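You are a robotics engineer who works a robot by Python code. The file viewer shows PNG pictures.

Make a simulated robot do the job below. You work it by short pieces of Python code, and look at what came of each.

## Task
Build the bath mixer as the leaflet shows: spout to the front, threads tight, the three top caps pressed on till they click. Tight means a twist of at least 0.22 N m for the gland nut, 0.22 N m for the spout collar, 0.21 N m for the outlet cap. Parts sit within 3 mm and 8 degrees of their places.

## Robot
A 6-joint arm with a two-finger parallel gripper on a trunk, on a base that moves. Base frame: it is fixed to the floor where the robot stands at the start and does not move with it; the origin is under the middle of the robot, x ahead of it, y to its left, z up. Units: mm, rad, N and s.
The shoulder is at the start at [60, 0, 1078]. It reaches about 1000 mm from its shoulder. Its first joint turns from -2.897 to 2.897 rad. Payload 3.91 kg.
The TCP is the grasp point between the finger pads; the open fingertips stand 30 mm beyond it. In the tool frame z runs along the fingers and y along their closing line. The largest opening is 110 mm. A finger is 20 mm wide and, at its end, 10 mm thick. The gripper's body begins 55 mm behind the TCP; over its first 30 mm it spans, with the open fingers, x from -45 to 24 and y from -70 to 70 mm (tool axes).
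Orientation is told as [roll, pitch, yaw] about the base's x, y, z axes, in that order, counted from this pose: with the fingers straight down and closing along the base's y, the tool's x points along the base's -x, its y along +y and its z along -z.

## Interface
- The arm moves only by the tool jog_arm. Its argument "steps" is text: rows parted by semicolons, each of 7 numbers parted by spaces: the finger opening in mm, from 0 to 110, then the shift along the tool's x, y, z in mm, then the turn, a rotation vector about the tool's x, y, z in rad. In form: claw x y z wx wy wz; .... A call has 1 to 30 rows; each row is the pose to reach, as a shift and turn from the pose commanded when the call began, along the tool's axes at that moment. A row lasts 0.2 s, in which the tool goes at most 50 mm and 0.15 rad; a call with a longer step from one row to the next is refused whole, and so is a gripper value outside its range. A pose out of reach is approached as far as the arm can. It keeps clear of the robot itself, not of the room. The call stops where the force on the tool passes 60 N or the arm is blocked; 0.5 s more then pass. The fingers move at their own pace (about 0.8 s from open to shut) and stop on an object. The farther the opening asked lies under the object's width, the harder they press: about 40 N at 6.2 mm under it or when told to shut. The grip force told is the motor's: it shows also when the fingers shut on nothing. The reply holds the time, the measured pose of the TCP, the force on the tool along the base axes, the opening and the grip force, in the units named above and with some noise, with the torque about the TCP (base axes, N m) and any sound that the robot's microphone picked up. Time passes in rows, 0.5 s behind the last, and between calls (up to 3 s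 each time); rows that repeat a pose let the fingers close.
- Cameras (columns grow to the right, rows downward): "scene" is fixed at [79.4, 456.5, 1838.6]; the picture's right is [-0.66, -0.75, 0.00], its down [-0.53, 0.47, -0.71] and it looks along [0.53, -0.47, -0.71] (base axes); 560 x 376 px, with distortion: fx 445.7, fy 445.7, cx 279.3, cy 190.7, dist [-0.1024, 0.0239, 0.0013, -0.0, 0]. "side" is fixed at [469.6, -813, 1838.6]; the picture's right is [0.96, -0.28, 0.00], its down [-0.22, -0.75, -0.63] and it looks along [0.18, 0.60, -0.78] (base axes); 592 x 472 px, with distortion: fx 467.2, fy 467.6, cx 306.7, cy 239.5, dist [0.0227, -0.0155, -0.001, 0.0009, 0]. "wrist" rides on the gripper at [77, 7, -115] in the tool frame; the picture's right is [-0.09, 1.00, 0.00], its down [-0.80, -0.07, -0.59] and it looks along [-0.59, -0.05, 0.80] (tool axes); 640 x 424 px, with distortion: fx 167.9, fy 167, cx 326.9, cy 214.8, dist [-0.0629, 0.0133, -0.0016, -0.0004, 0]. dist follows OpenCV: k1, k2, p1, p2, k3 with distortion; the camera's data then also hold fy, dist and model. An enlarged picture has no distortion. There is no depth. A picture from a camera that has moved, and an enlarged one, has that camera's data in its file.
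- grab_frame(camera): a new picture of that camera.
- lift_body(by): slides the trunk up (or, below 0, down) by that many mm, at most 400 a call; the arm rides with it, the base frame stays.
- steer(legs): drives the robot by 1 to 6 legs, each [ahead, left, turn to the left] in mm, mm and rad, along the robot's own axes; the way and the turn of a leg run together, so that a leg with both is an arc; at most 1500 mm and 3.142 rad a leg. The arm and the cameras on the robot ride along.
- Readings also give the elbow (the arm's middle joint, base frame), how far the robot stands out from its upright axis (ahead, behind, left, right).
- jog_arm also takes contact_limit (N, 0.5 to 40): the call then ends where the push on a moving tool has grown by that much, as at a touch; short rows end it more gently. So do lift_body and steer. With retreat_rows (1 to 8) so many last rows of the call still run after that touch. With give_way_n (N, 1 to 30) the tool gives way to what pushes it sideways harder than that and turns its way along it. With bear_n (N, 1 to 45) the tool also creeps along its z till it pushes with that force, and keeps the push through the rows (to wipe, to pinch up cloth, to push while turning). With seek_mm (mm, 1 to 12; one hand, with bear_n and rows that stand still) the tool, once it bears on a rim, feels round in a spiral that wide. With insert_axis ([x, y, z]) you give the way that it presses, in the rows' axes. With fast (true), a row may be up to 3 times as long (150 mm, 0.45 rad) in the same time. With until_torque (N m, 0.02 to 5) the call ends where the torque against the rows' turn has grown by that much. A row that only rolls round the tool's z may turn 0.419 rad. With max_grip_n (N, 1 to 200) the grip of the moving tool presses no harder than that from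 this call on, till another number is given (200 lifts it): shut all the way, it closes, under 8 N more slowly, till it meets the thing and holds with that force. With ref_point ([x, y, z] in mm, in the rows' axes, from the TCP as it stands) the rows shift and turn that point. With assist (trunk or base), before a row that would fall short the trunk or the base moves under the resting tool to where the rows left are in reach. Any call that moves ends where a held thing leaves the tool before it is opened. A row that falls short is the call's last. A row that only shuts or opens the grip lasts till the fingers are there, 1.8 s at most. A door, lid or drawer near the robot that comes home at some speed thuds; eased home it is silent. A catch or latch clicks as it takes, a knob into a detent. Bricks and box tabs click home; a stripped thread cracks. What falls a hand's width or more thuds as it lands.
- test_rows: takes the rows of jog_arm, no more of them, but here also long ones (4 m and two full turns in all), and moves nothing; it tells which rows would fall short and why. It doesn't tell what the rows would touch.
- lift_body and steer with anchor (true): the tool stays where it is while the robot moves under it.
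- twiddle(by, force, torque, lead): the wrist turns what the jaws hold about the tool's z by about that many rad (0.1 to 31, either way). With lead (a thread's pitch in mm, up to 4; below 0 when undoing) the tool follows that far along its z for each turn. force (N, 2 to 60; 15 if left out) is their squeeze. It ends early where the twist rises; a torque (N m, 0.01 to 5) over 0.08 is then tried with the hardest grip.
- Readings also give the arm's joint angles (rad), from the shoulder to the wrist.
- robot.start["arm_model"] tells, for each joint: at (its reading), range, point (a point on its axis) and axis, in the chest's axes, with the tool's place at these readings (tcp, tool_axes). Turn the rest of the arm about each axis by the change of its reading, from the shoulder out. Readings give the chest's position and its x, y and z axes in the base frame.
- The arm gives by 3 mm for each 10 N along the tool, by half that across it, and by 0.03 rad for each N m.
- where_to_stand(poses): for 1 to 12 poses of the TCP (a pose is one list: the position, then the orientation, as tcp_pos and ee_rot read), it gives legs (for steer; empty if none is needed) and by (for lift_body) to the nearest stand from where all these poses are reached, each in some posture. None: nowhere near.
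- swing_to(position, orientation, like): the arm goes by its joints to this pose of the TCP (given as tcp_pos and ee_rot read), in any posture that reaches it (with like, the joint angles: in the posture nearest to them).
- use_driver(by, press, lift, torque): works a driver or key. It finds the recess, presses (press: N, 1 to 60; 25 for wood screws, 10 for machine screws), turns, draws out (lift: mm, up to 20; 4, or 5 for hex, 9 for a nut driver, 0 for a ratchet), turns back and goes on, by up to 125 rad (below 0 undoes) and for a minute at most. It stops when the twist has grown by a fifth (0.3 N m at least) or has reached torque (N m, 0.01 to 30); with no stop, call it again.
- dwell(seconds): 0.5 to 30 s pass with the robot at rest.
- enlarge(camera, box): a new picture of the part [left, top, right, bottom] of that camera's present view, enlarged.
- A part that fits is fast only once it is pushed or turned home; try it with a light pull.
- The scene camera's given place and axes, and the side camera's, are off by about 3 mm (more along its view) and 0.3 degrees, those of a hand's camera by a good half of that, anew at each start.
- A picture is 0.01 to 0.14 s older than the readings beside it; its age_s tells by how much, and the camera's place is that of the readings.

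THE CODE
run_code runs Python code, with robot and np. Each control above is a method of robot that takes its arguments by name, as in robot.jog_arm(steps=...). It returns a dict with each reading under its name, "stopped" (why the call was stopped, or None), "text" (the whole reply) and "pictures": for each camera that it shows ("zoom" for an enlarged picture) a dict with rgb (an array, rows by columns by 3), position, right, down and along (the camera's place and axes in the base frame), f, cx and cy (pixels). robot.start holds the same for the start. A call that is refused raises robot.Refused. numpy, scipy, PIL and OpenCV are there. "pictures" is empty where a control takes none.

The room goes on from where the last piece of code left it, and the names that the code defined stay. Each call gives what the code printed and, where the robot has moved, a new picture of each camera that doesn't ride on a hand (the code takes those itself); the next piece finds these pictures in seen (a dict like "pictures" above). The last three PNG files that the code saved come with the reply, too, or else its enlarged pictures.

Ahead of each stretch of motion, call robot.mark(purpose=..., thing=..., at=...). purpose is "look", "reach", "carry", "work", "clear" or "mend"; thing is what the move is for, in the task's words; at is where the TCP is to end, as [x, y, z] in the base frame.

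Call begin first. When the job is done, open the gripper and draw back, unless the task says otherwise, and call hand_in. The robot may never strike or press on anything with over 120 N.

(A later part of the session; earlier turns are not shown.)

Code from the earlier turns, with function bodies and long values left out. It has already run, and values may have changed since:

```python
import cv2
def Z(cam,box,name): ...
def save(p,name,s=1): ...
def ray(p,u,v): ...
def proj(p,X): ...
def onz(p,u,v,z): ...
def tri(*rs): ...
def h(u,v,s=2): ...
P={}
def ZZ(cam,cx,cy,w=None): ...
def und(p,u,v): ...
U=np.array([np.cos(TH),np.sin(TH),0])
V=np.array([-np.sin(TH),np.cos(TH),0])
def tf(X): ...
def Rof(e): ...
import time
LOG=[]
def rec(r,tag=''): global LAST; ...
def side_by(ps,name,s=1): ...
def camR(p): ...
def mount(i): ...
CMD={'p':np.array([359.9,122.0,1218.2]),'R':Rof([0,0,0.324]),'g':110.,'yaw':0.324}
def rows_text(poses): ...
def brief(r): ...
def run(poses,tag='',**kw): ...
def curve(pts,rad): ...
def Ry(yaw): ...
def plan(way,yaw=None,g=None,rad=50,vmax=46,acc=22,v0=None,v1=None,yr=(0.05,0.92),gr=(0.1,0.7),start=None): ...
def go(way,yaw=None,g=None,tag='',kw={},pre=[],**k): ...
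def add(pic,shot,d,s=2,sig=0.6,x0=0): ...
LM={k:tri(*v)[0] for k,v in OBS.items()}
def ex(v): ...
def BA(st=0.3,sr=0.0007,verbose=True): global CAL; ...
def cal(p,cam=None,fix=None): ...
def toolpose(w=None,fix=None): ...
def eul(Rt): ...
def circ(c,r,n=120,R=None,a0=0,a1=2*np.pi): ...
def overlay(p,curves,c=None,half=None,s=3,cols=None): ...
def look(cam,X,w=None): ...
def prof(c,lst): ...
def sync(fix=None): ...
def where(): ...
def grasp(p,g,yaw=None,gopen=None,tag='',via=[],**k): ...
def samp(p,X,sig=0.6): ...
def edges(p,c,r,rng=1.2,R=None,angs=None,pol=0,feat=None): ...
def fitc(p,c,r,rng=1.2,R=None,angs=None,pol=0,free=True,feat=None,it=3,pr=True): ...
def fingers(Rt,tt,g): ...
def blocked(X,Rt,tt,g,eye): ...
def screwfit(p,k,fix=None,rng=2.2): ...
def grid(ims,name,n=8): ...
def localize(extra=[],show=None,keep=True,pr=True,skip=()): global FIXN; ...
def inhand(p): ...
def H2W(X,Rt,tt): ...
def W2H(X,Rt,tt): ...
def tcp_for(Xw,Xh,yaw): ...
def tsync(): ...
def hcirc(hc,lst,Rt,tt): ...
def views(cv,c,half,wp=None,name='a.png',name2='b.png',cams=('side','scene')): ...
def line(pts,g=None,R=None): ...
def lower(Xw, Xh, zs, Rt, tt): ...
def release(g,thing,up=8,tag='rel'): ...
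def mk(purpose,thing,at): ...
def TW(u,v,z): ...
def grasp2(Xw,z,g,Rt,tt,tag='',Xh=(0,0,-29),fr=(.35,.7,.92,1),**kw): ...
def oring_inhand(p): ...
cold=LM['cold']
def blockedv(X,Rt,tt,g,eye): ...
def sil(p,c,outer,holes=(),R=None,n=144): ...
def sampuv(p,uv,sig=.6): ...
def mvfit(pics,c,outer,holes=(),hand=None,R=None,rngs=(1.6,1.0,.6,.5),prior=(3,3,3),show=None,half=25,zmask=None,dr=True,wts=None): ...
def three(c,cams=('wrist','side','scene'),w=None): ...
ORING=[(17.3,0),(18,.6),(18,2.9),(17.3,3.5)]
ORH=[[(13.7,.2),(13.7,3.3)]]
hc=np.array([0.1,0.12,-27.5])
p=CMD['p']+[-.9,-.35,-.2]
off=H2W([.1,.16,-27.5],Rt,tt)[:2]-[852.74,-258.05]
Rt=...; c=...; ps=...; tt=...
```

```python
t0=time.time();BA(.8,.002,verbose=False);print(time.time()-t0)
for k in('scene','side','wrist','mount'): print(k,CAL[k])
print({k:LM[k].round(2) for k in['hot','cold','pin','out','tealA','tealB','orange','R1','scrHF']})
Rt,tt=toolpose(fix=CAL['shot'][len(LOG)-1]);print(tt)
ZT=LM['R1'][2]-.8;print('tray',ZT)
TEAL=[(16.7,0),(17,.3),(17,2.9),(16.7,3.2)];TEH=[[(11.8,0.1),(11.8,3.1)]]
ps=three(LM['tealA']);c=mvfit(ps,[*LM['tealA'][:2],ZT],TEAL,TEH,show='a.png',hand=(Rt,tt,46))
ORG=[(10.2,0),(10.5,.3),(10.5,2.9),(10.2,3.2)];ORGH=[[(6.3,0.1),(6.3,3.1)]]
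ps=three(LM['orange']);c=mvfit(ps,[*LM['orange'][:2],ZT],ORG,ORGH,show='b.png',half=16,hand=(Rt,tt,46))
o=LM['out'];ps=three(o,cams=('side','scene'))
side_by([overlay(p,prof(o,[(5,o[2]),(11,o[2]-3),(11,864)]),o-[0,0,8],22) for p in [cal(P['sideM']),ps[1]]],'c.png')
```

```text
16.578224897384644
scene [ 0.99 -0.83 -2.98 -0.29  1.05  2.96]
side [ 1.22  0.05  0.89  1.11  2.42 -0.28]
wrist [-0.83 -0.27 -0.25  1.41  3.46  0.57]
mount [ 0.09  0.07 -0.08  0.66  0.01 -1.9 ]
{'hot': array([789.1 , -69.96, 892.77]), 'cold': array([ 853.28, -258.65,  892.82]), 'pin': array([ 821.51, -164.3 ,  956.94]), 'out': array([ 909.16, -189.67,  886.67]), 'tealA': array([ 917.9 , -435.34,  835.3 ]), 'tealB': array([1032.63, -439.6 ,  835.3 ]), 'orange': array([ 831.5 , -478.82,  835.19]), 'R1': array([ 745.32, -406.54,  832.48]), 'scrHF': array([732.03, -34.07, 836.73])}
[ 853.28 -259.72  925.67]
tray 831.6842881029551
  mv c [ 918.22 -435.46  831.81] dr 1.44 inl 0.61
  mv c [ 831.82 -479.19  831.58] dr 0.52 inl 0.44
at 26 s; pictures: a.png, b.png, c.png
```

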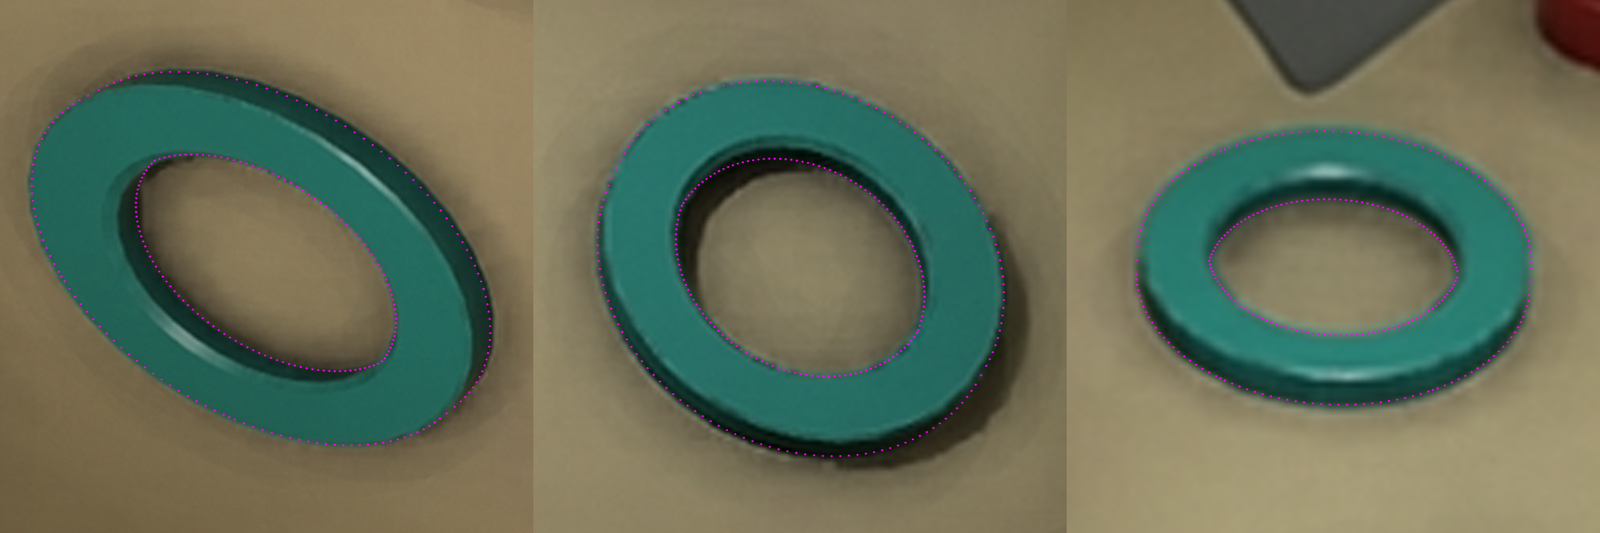

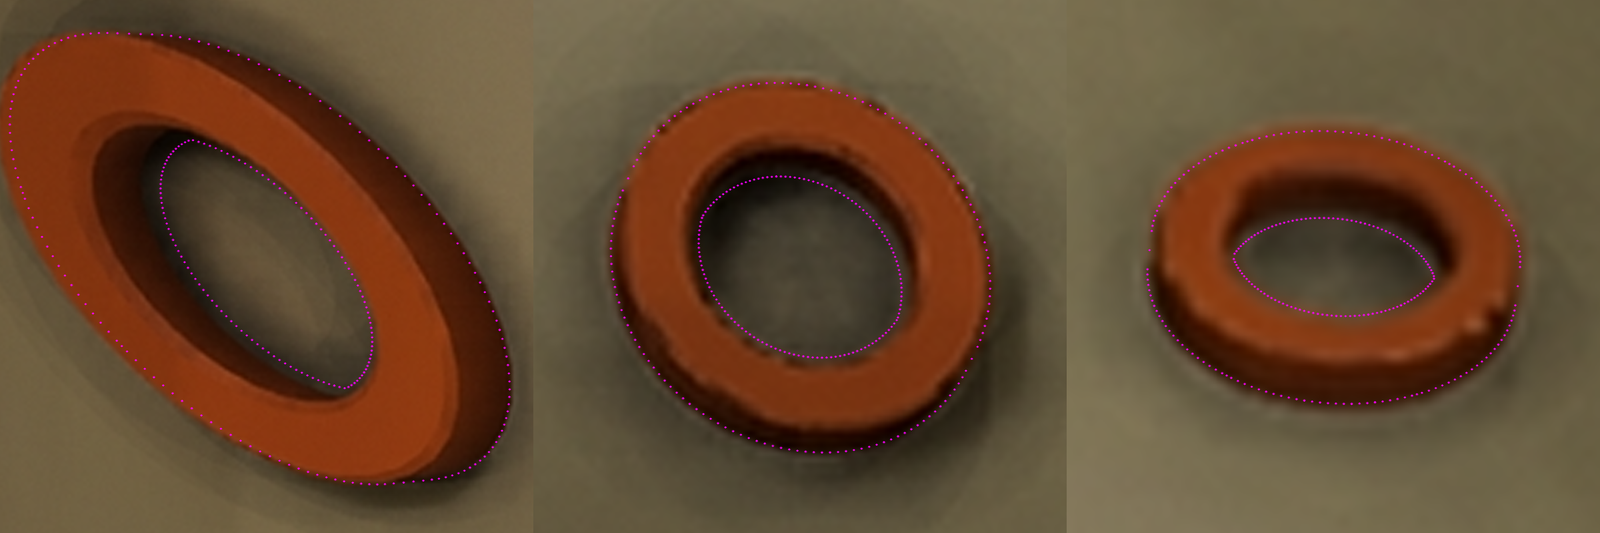

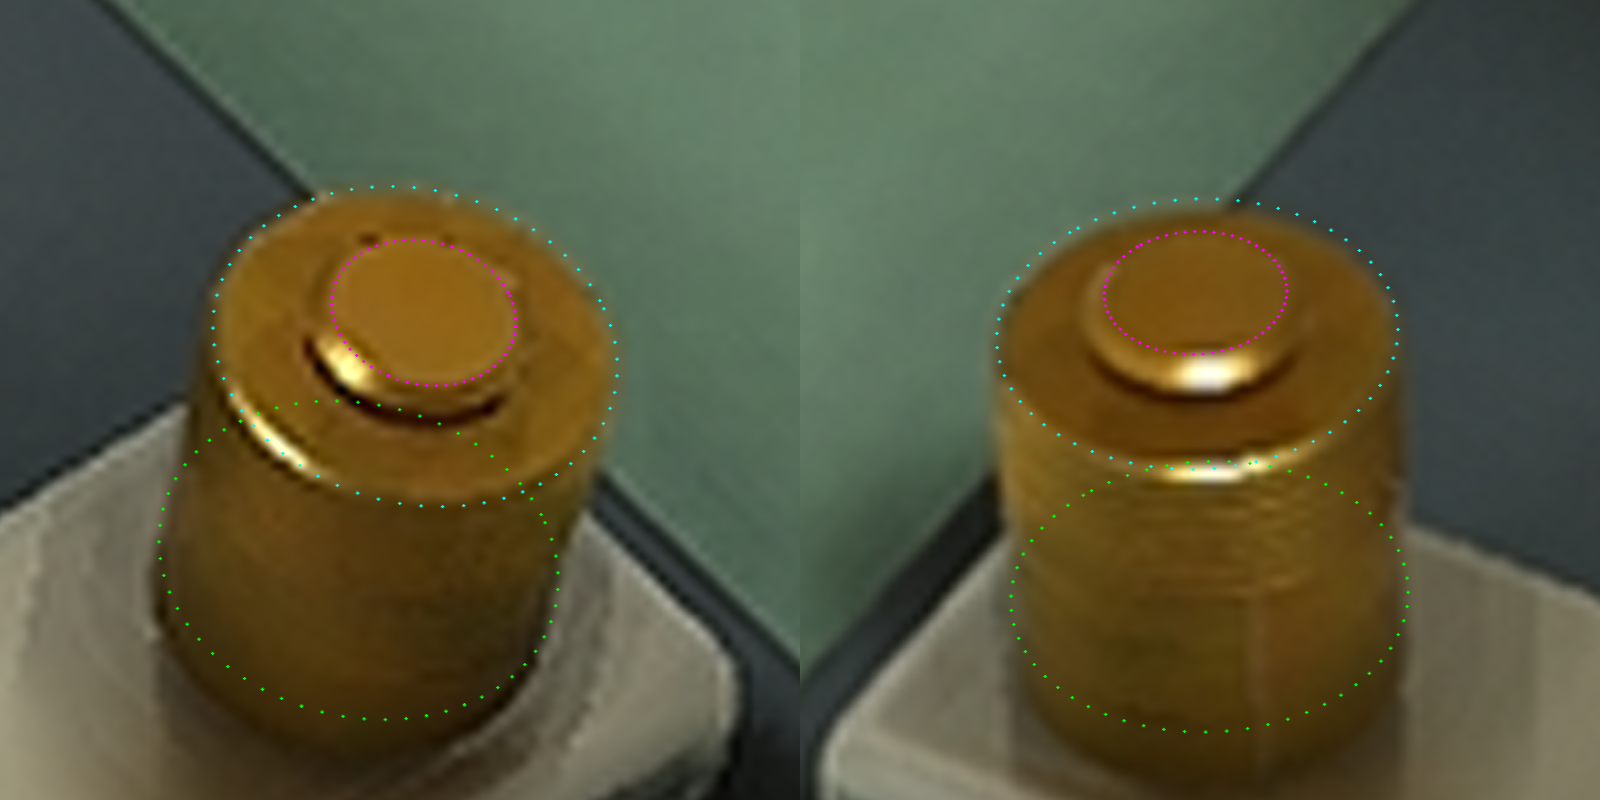

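```python
TEAL=[(18.1,0),(18.45,.35),(18.45,3.0),(18.1,3.4)];TEH=[[(11.8,0.3),(11.8,3.1)]]
tsync();c=np.array([918.2,-435.45,831.8])
mk('reach','teal washer',[c[0],c[1],862.4])
p=CMD['p']
r=go([[p[0],p[1],942],[c[0],c[1],935],[c[0],c[1],874]],yaw=0.33,g=47,rad=[14,50],v1=7,tag='hov_tealA')
Rt,tt=localize()
ps=three(c);c=mvfit(ps,c,TEAL,TEH,show='a.png',hand=(Rt,tt,47),half=30)
cT=c
```

```text
rows 10
t 28.3 | tcp_pos [917.3, -436.0, 873.8] | ee_rot [0.001, 0.006, 0.335] | wrist_force [0.2, -0.4, -0.8] | moment [0.02, -0.01, 0.03] | grip_width 46.4 | finger_force 0.1 | J 0.396 -0.405 | stopped None
   >> joints allow a turn about the tool's z of: [3.316, -2.618]
loc ['scrCF'] res [ 0.  -0.1] fix [-1.65 -0.04  0.05  0.94  0.68 -0.52]
true TCP [ 918.11 -436.23  873.98] eul [ -0.6   3.9 333. ] err vs cmd [-0.09 -0.78 -0.02]
  mv c [ 918.51 -435.71  831.63] dr 0.14 inl 0.56
at 28 s; pictures: scene, side, a.png
```

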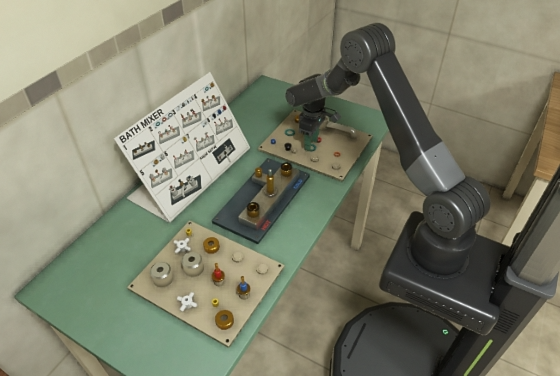

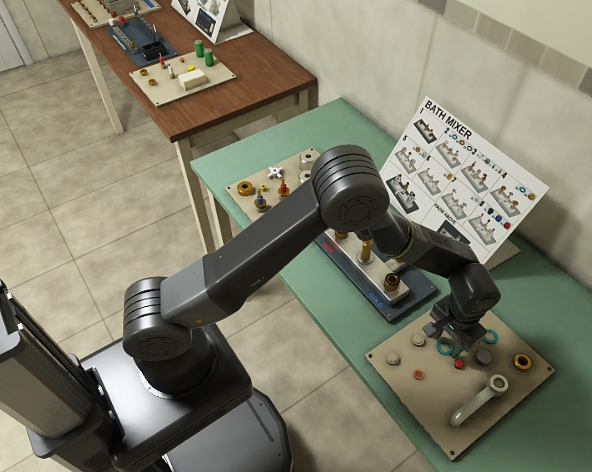

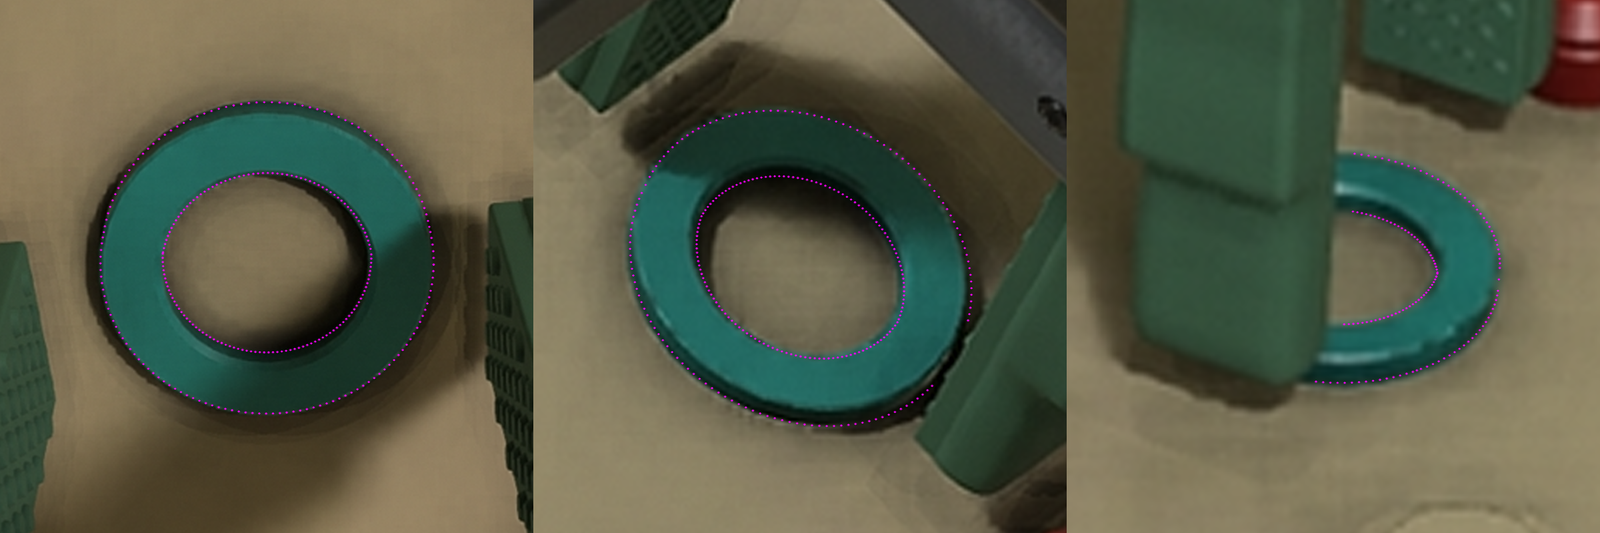

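```python
ims=[]
for k,r0 in(('ped1',9.7),('ped2',9.7),('ped3',4.7)):
    for p in three(LM[k],cams=('wrist','side')):
        c,r=fitc(p,LM[k],r0,1.2,pol=-1)
        ims.append(cv2.resize(overlay(p,[circ(c,r)],LM[k],18),(400,400),interpolation=cv2.INTER_AREA))
grid(ims,'a.png',4)
def fingerview(name,g=None,half=32):
    Rt,tt=toolpose(fix=CAL['shot'].get(len(LOG)-1));g=g or LAST['grip_width']
    c=tt+Rt@[0,0,25]
    cv=[tt+np.array([[x,s*(g/2+CAL['fe']),30] for x in np.linspace(-9.6,9.6,30)]+[[9.6,s*(g/2+CAL['fe']),z] for z in np.linspace(30,15,30)])@Rt.T for s in(-1,1)]
    side_by([overlay(look(k,c),cv,c,half) for k in('side','scene')],name)
fingerview('b.png')
save(robot.grab_frame(camera='wrist')['pictures']['wrist'],'c.png',2)
```

```text
fit c [ 788.92 -428.61  842.37] r 9.39 mad 0.054 inl 0.87
  fit c [ 788.98 -428.89  842.37] r 9.66 mad 0.092 inl 0.75
  fit c [ 864.83 -403.26  842.4 ] r 9.59 mad 0.114 inl 0.74
  fit c [ 864.75 -403.23  842.4 ] r 9.72 mad 0.122 inl 0.72
  fit c [ 940.99 -377.62  842.19] r 4.84 mad 0.181 inl 0.55
  fit c [ 941.59 -378.29  842.19] r 4.59 mad 0.188 inl 0.54
at 28 s; pictures: a.png, b.png, c.png
```

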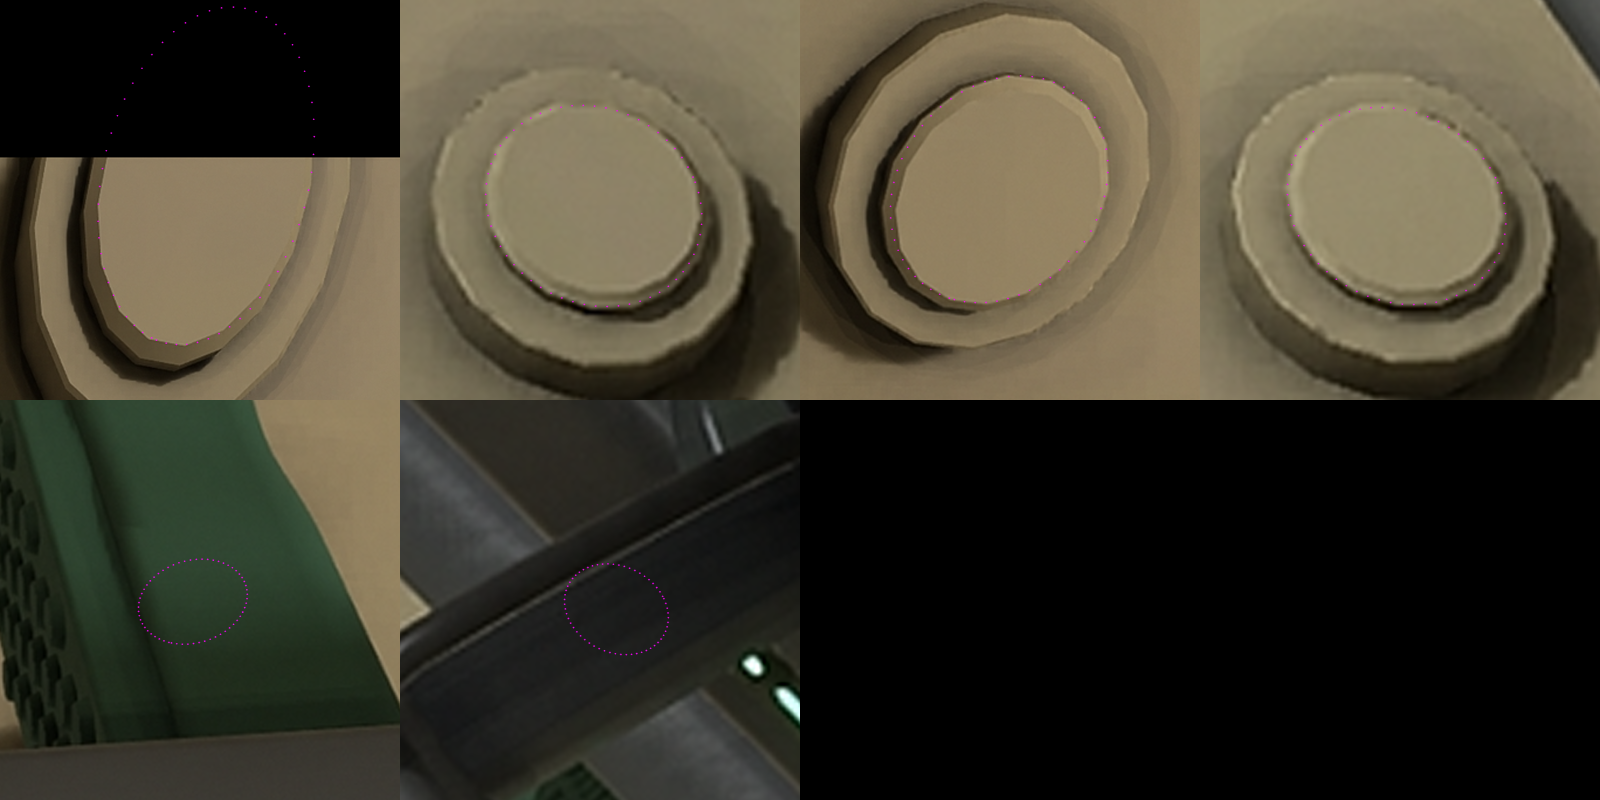

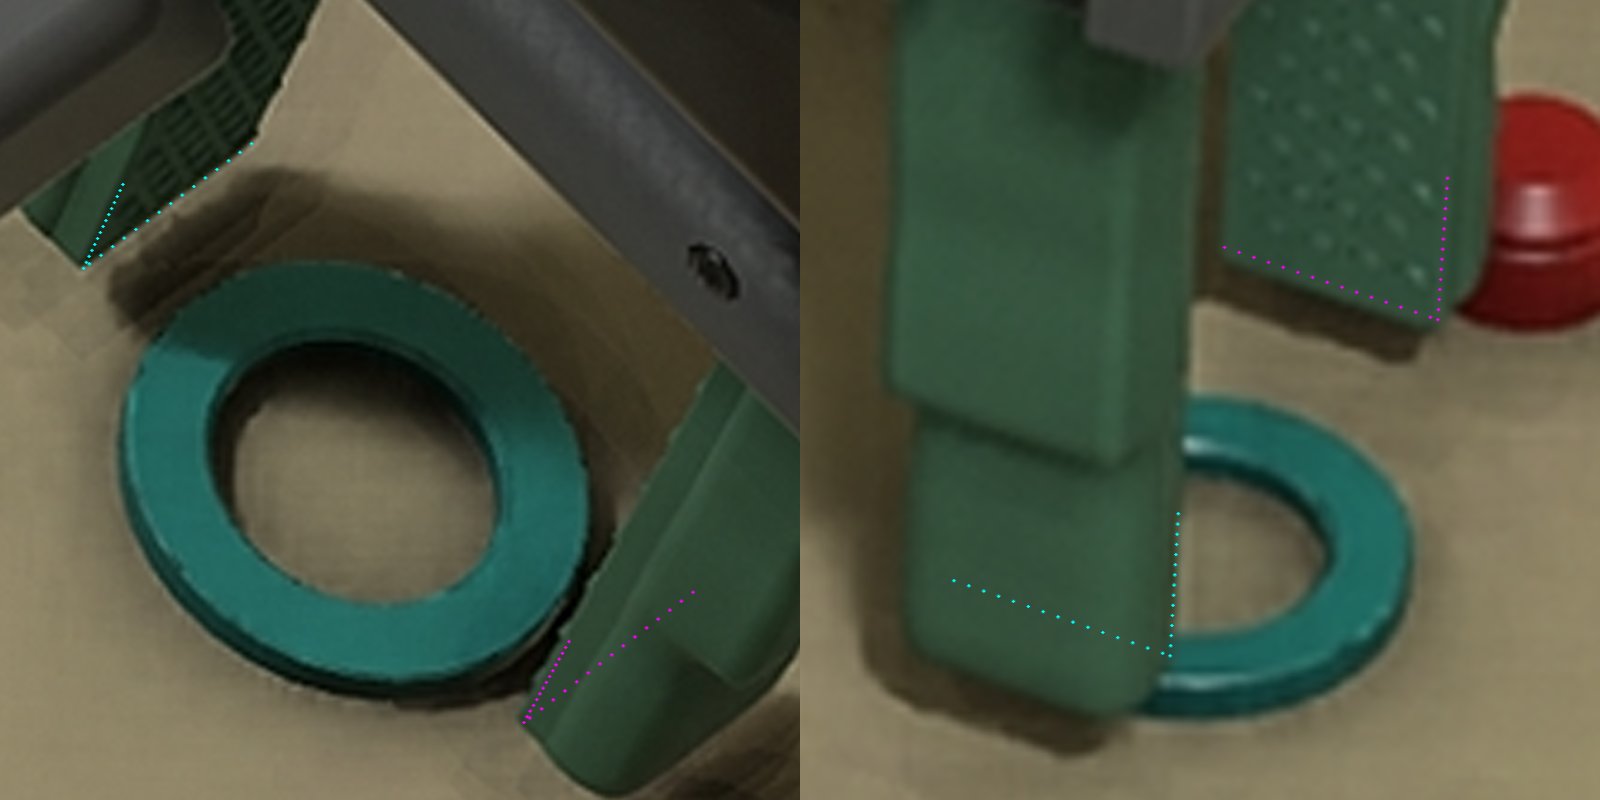

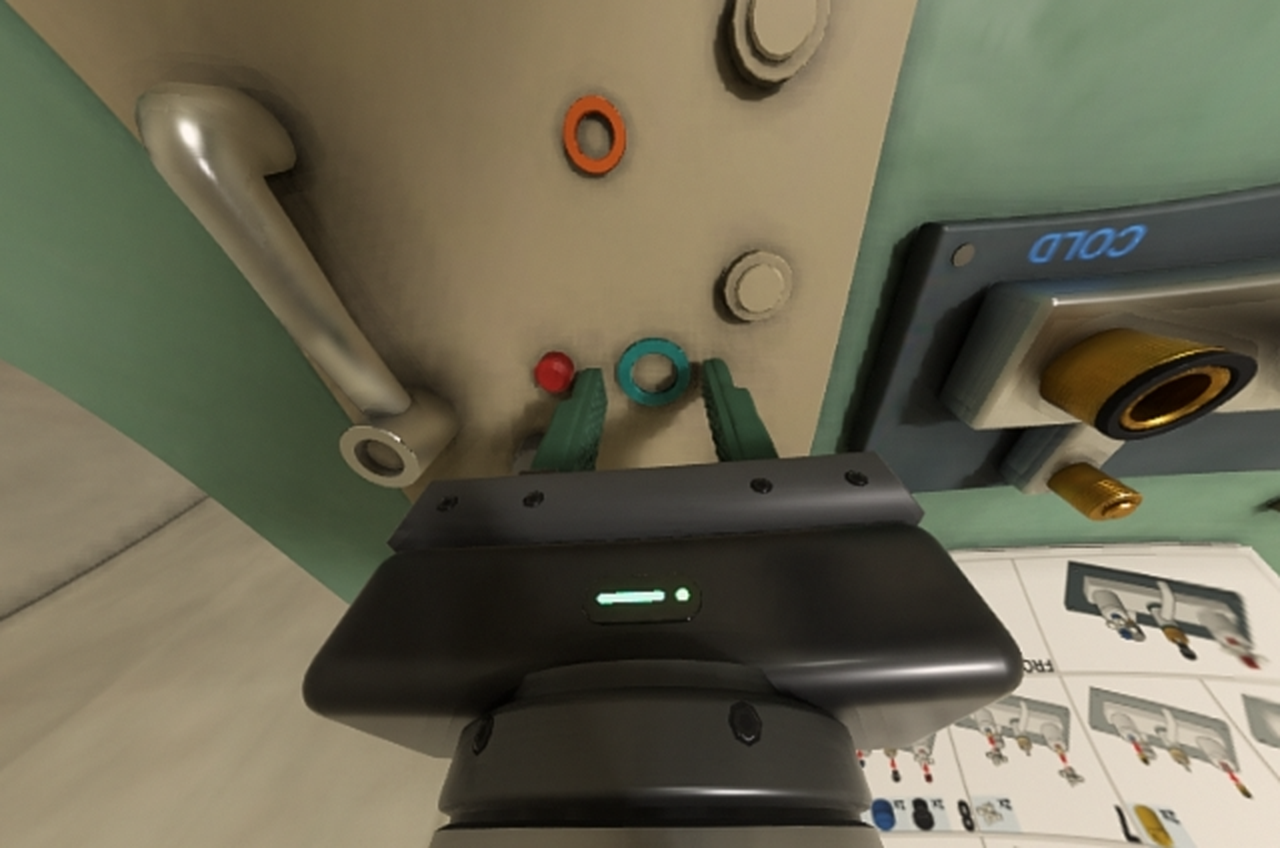

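```python
tsync()
r=grasp2(cT,862.5,34.0,Rt,tt,'grasp_tealA')
Rt,tt=localize()
ps=three(cT);c=mvfit(ps,cT,TEAL,TEH,show='a.png',hand=(Rt,tt,r['grip_width']),half=30);print(W2H(c,Rt,tt))
fingerview('b.png')
```

```text
xy corr [0.5  0.57]
t 30.2 | tcp_pos [919.8, -436.4, 863.3] | ee_rot [0.006, 0.0, 0.334] | wrist_force [0.2, -0.5, 0.9] | moment [-0.05, -0.03, 0.0] | grip_width 35.2 | finger_force 11.0 | J 0.4 -0.415 | stopped None
   >> joints allow a turn about the tool's z of: [3.316, -2.618]
loc ['scrCF'] res [0. 0.] fix [-0.05  0.29  0.28 -0.05  0.4   0.28]
true TCP [ 918.03 -436.29  862.9 ] eul [  5.7  -0.4 333.9] err vs cmd [-0.58 -0.62  0.4 ]
  mv c [ 918.02 -436.15  831.85] dr 0.26 inl 0.66
[  0.02  -0.05 -31.05]
at 30 s; pictures: scene, side, a.png, b.png
```

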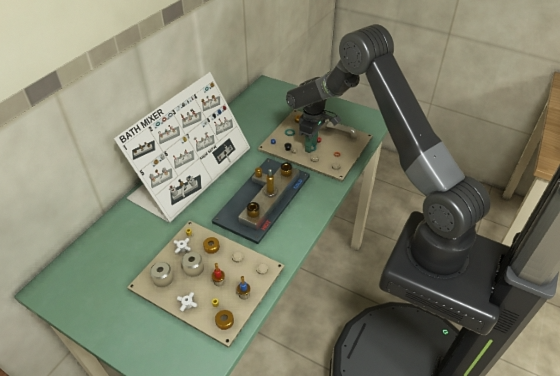

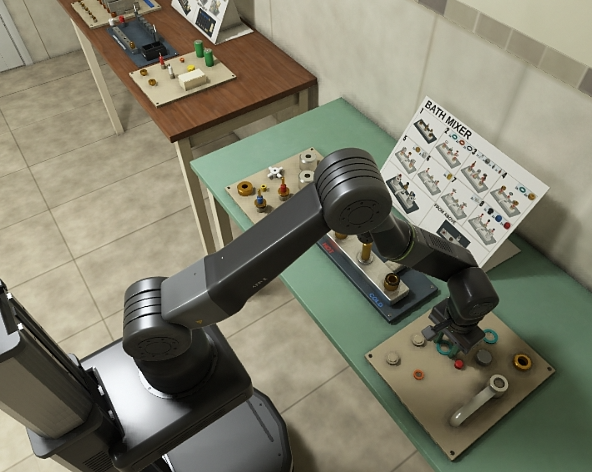

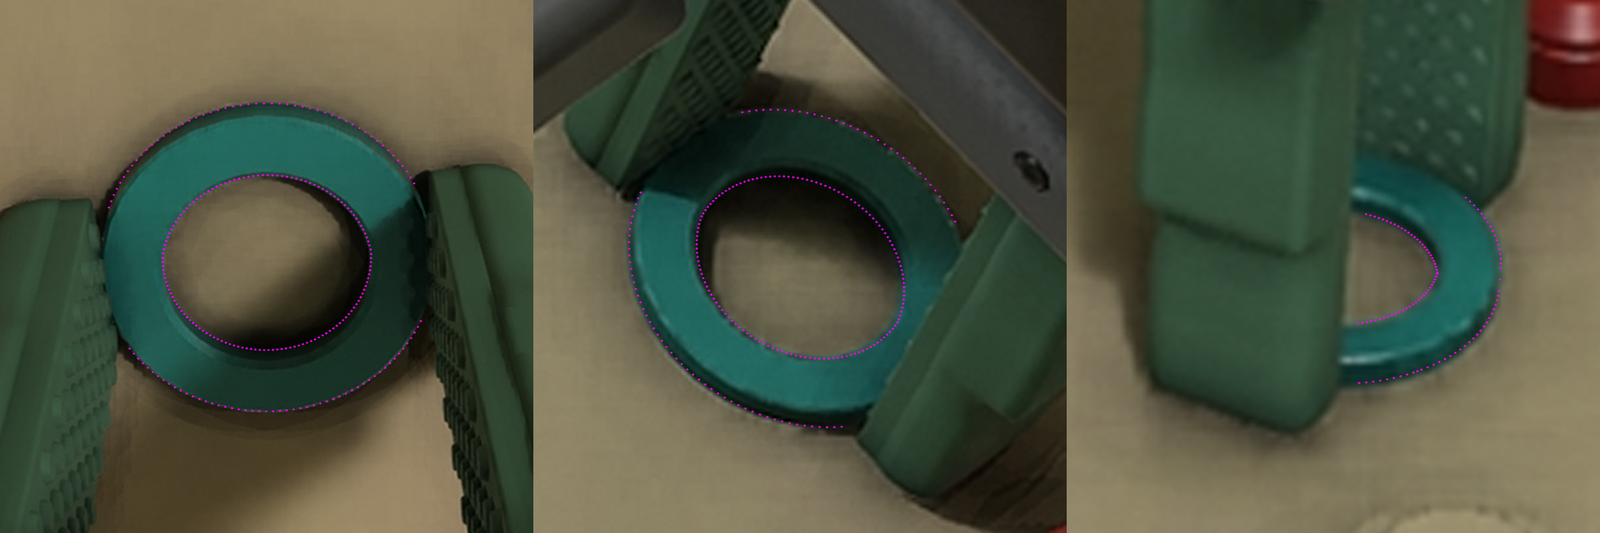

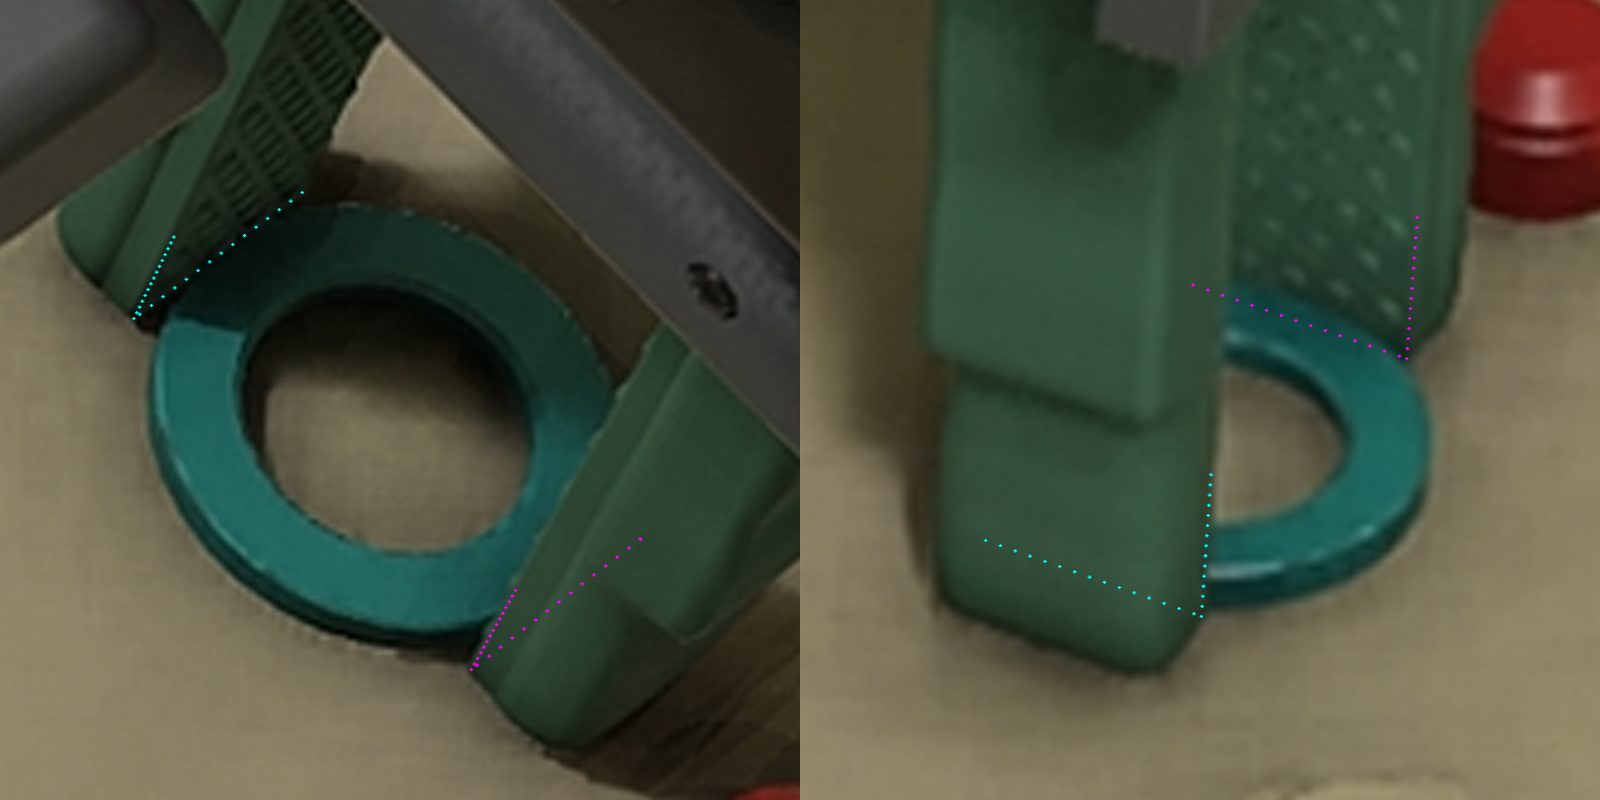

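```python
tsync();hc=np.array([0,0,-31.05]);pin=LM['pin']
tgt=tcp_for([pin[0],pin[1],935.5],hc,0.33)
mk('carry','teal washer',[tgt[0],tgt[1],905])
p=CMD['p']
r=go([[p[0],p[1],1014],[tgt[0],tgt[1],1014],tgt],yaw=0.33,rad=[125,24],v0=12,v1=7,tag='tealA_post')
Rt,tt=localize()
ps=three(H2W(hc,Rt,tt));c=mvfit(ps,H2W(hc,Rt,tt),TEAL,TEH,hand=(Rt,tt,r['grip_width']),half=30);print(W2H(c,Rt,tt))
cv=prof(c,[(11.8,c[2]+3.1),(18.5,c[2]+3)])+prof(pin,[(3,pin[2]),(11,929.5),(11,900),(11,869.7),(19.3,869.7)])
views(cv,c+[0,0,-8],42,name='a.png',name2='b.png')
```

```text
rows 15
t 33.7 | tcp_pos [822.6, -161.0, 963.9] | ee_rot [-0.007, 0.004, 0.328] | wrist_force [0.3, -0.9, -0.7] | moment [0.02, -0.01, 0.01] | grip_width 35.2 | finger_force 12.1 | J -0.127 0.127 | stopped None
   >> joints allow a turn about the tool's z of: [2.793, -3.142]
  rej L2 [4.29 0.45 0.2 ]
loc ['scrHF', 'scrCF', 'scrHB', 'R1', 'scrCB', 'R3'] res [ 0.  -0.1 -0.5  0.3 -0.3 -0.   0.4 -0.3 -0.2  0.3  0.2 -0.1] fix [ 0.32 -1.23 -0.75 -0.54 -0.7   2.14]
true TCP [ 822.55 -161.05  964.13] eul [ -7.8   3.9 327.1] err vs cmd [ 1.04  3.25 -2.42]
  mv c [ 822.36 -161.47  933.39] dr 0.10 inl 0.52
[ -0.2   -0.1  -30.74]
at 34 s; pictures: scene, side, a.png, b.png
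```

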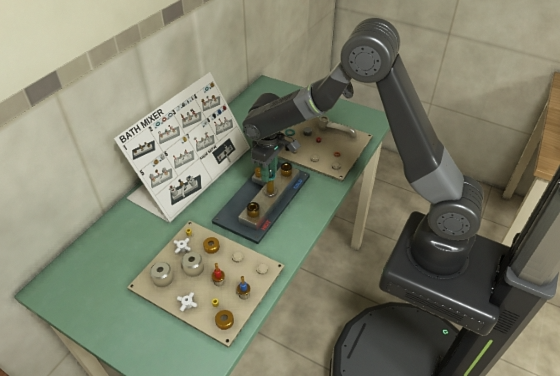

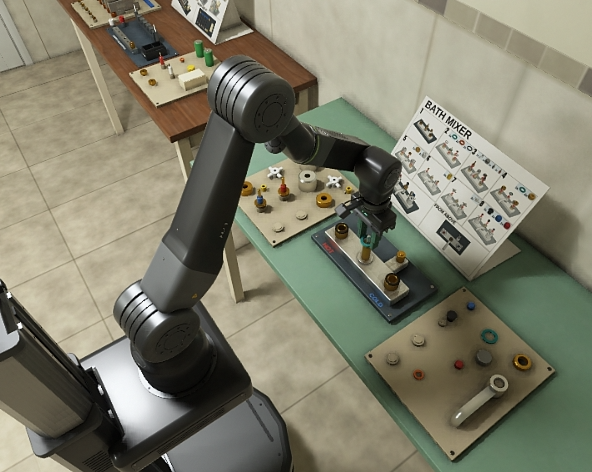

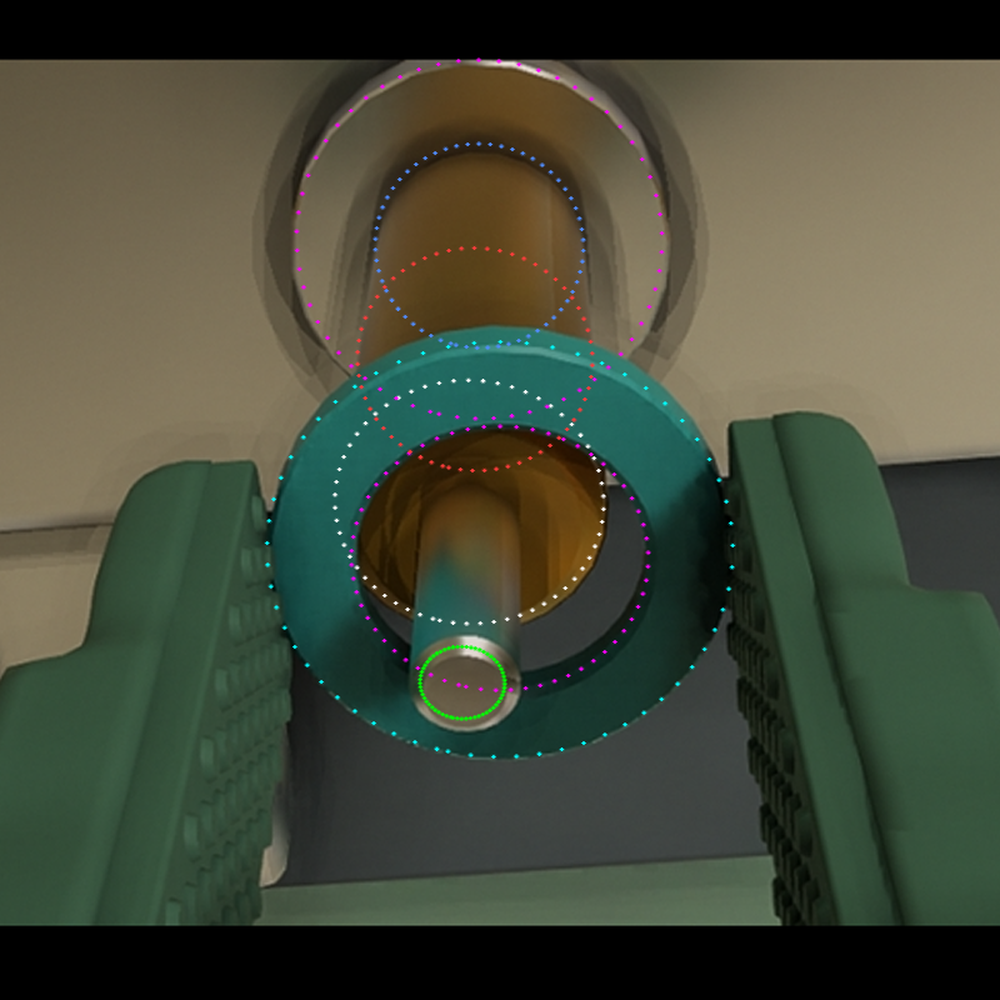

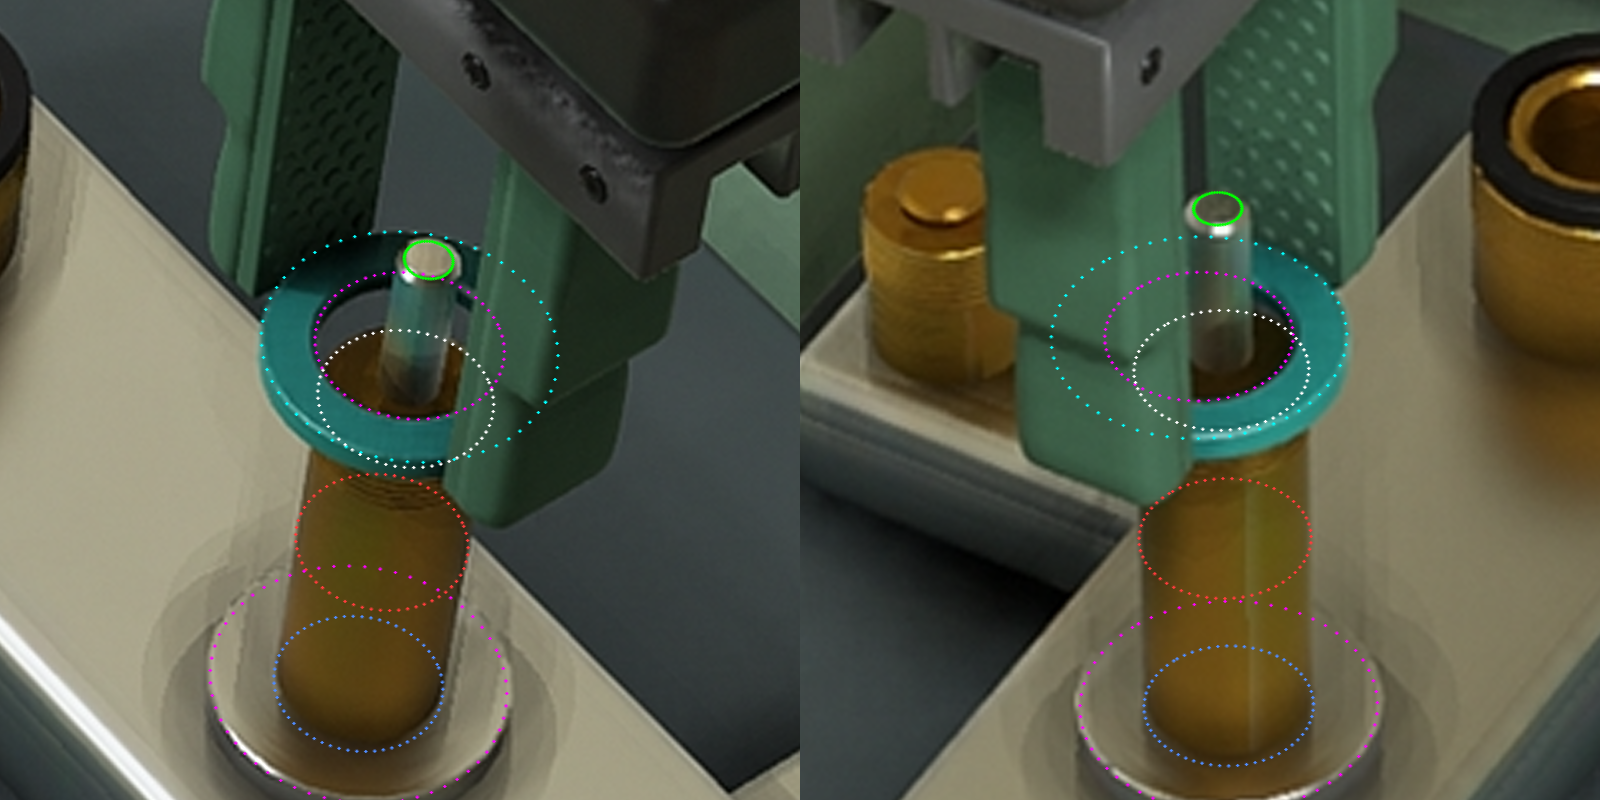

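```python
CHAIN=[]
def run(poses,tag='',**kw):
    txt=rows_text(poses);p0,Rc=CMD['p'].copy(),CMD['R'].copy()
    r=robot.jog_arm(steps=txt,**kw)
    g,p,R=poses[-1];CMD.update(p=np.array(p,float),R=R,g=g)
    if r['stopped']:
        import re
        m=re.search(r'row (\d+)',r['stopped'])
        if m: i=int(m.group(1))-1;CMD.update(p=np.array(poses[i][1],float),R=poses[i][2])
    rec(r,tag);LOG[-1][1]['cmd']=(CMD['p'].copy(),CMD['R'].copy())
    CHAIN.append(dict(shot=len(LOG)-1,p0=p0,R0=Rc,poses=poses,stopped=r['stopped'],kw=kw,txt=txt))
    brief(r);return r
def brief(r):
    ks=['t','tcp_pos','ee_rot','wrist_force','moment','grip_width','finger_force']
    print(' | '.join(f'{k} {r[k]}' for k in ks),'| J',r['joint angles'][0],r['joint angles'][-1])
    known=ks+['joint angles','elbow','trunk travel','robot x','stands out','chest','joints allow']
    for l in r['text'].split('\n'):
        if l.strip() and not any(l.startswith(k+':') or (k in known[7:] and l.startswith(k)) for k in known): print('   >>',l)
def tsync():
    Rt,tt=toolpose(fix=CAL['shot'].get(len(LOG)-1));CMD['p']=tt.copy()
CMD['R']=Rof([-.0045,.002,.327]);tsync()
PIN=pin+V*.2+U*.05
d=PIN-c;d[2]=0;print(d)
p=CMD['p']+d
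zs=[964.1,963.8,962.5,960.5,958]+list(np.linspace(953.5,908,11))+[905.5,904.2]
ps=line([[p[0],p[1],z] for z in zs],R=Ry(.33));ps[0]=(ps[0][0],ps[0][1]-d*.35,ps[0][2])
r=run(ps,'tealA_down',contact_limit=4)
Rt,tt=localize()
ps=three(H2W(hc,Rt,tt));c=mvfit(ps,H2W(hc,Rt,tt),TEAL,[],hand=(Rt,tt,r['grip_width']),half=30,show='a.png');print(W2H(c,Rt,tt))
```

```text
[-0.86 -2.62  0.  ]
t 37.6 | tcp_pos [821.8, -163.8, 904.3] | ee_rot [-0.003, -0.004, 0.33] | wrist_force [0.0, -0.1, 0.2] | moment [-0.03, -0.01, 0.01] | grip_width 35.2 | finger_force 11.2 | J -0.122 0.12
  rej L2 [4.99 0.52 0.08]
loc ['scrHF', 'scrCF', 'R3'] res [-0.1  0.3 -0.1 -0.5  0.3  0.2] fix [ 0.16 -0.02 -0.97  0.62  0.9   1.17]
true TCP [ 821.17 -164.63  904.3 ] eul [ -2.7  -4.2 327.8] err vs cmd [-0.51 -0.96  0.1 ]
  mv c [ 821.09 -164.76  873.4 ] dr 0.13 inl 0.66
[ -0.25  -0.01 -30.89]
at 38 s; pictures: scene, side, a.png
```

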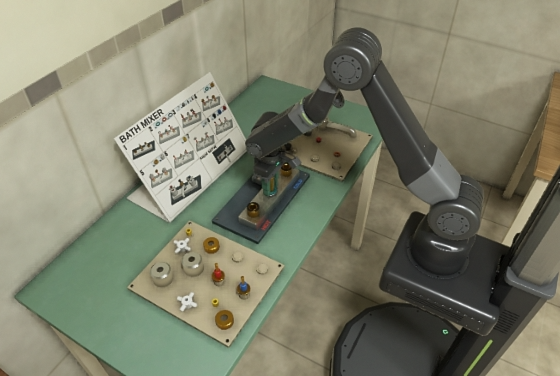

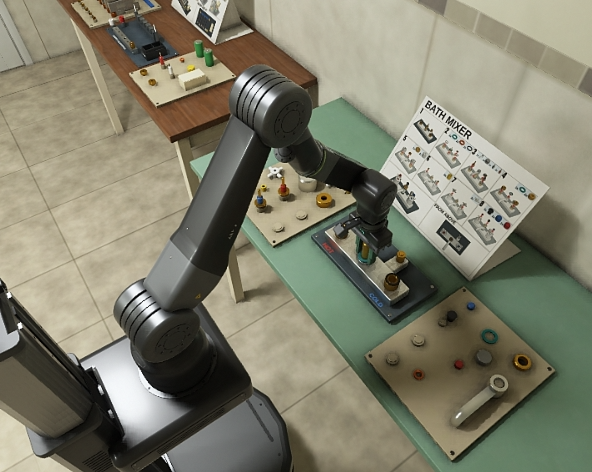

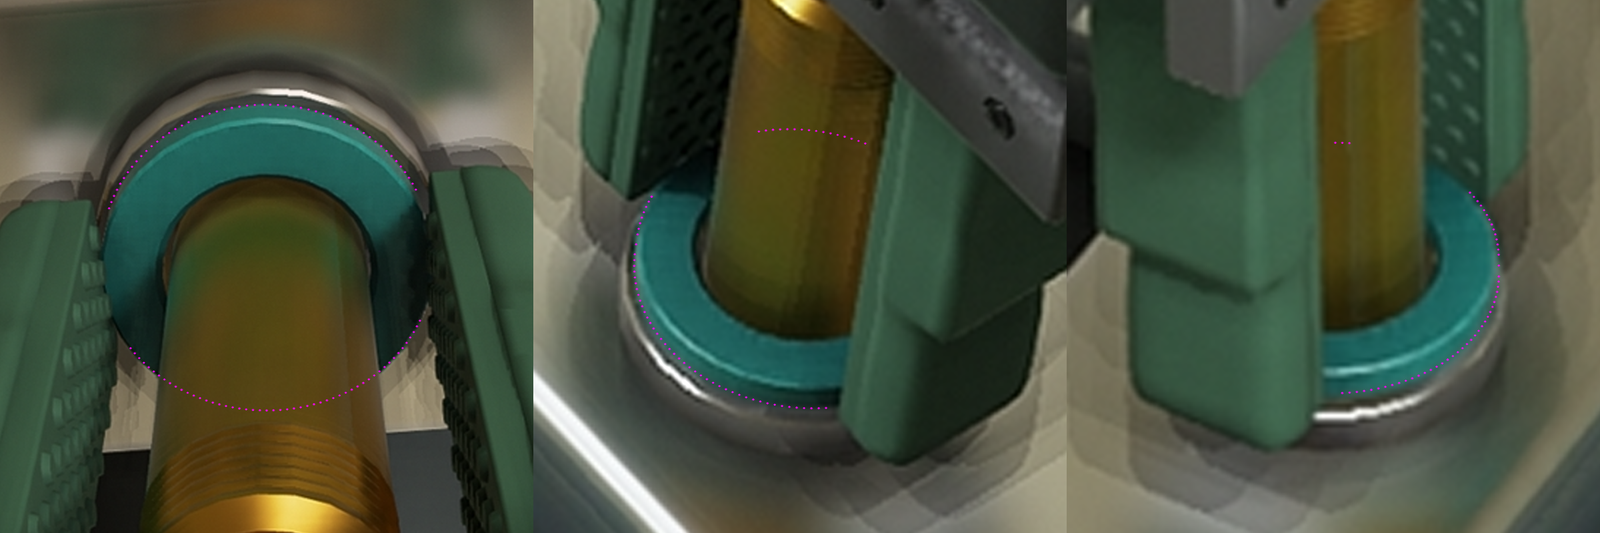

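```python
release(46,'teal washer',up=6)
ORG=[(10.5,0),(10.85,.35),(10.85,3.1),(10.5,3.5)];ORGH=[[(6.8,0.3),(6.8,3.2)]]
c=np.array([831.75,-479.1,831.7])
mk('reach','orange outlet ring',[c[0],c[1],862.3])
p=CMD['p']
r=go([p-U*55+[0,0,38],[c[0],c[1],940],[c[0],c[1],873]],yaw=0.33,g=32,gr=(.3,.7),rad=[25,55],v1=7,tag='hov_orange')
Rt,tt=localize()
ps=three(c);c=mvfit(ps,c,ORG,ORGH,show='a.png',hand=(Rt,tt,32),half=20)
cT=c
fingerview('b.png',half=26)
ps=three(PIN*[1,1,0]+[0,0,872],cams=('side','scene'));mvfit(ps,[PIN[0],PIN[1],870],TEAL,[],show='c.png',zmask=lambda X:X@U<5)
```

```text
t 39.0 | tcp_pos [821.8, -163.2, 910.9] | ee_rot [-0.005, -0.002, 0.33] | wrist_force [1.1, 0.0, 0.0] | moment [-0.03, 0.06, 0.01] | grip_width 46.4 | finger_force 0.1 | J -0.122 0.12
rows 13
t 42.1 | tcp_pos [832.4, -481.2, 873.4] | ee_rot [0.001, 0.001, 0.33] | wrist_force [0.1, -0.1, -0.2] | moment [0.02, 0.03, -0.02] | grip_width 32.2 | finger_force 0.1 | J 0.496 -0.497
  rej scrHB [4.18 0.42 0.13]
loc ['R1', 'R4', 'L3'] res [ 0.2 -0.7  0.1  0.6 -0.3  0.4] fix [ 0.17  0.64  0.4   0.06 -0.64 -0.09]
true TCP [ 832.11 -480.51  873.6 ] eul [ -2.1   1.8 328. ] err vs cmd [ 0.36 -1.41  0.6 ]
  mv c [ 831.7  -478.86  831.69] dr 0.17 inl 0.58
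  mv c [ 821.13 -164.68  870.5 ] dr -0.01 inl 0.46
at 42 s; pictures: scene, side, a.png, b.png, c.png
```

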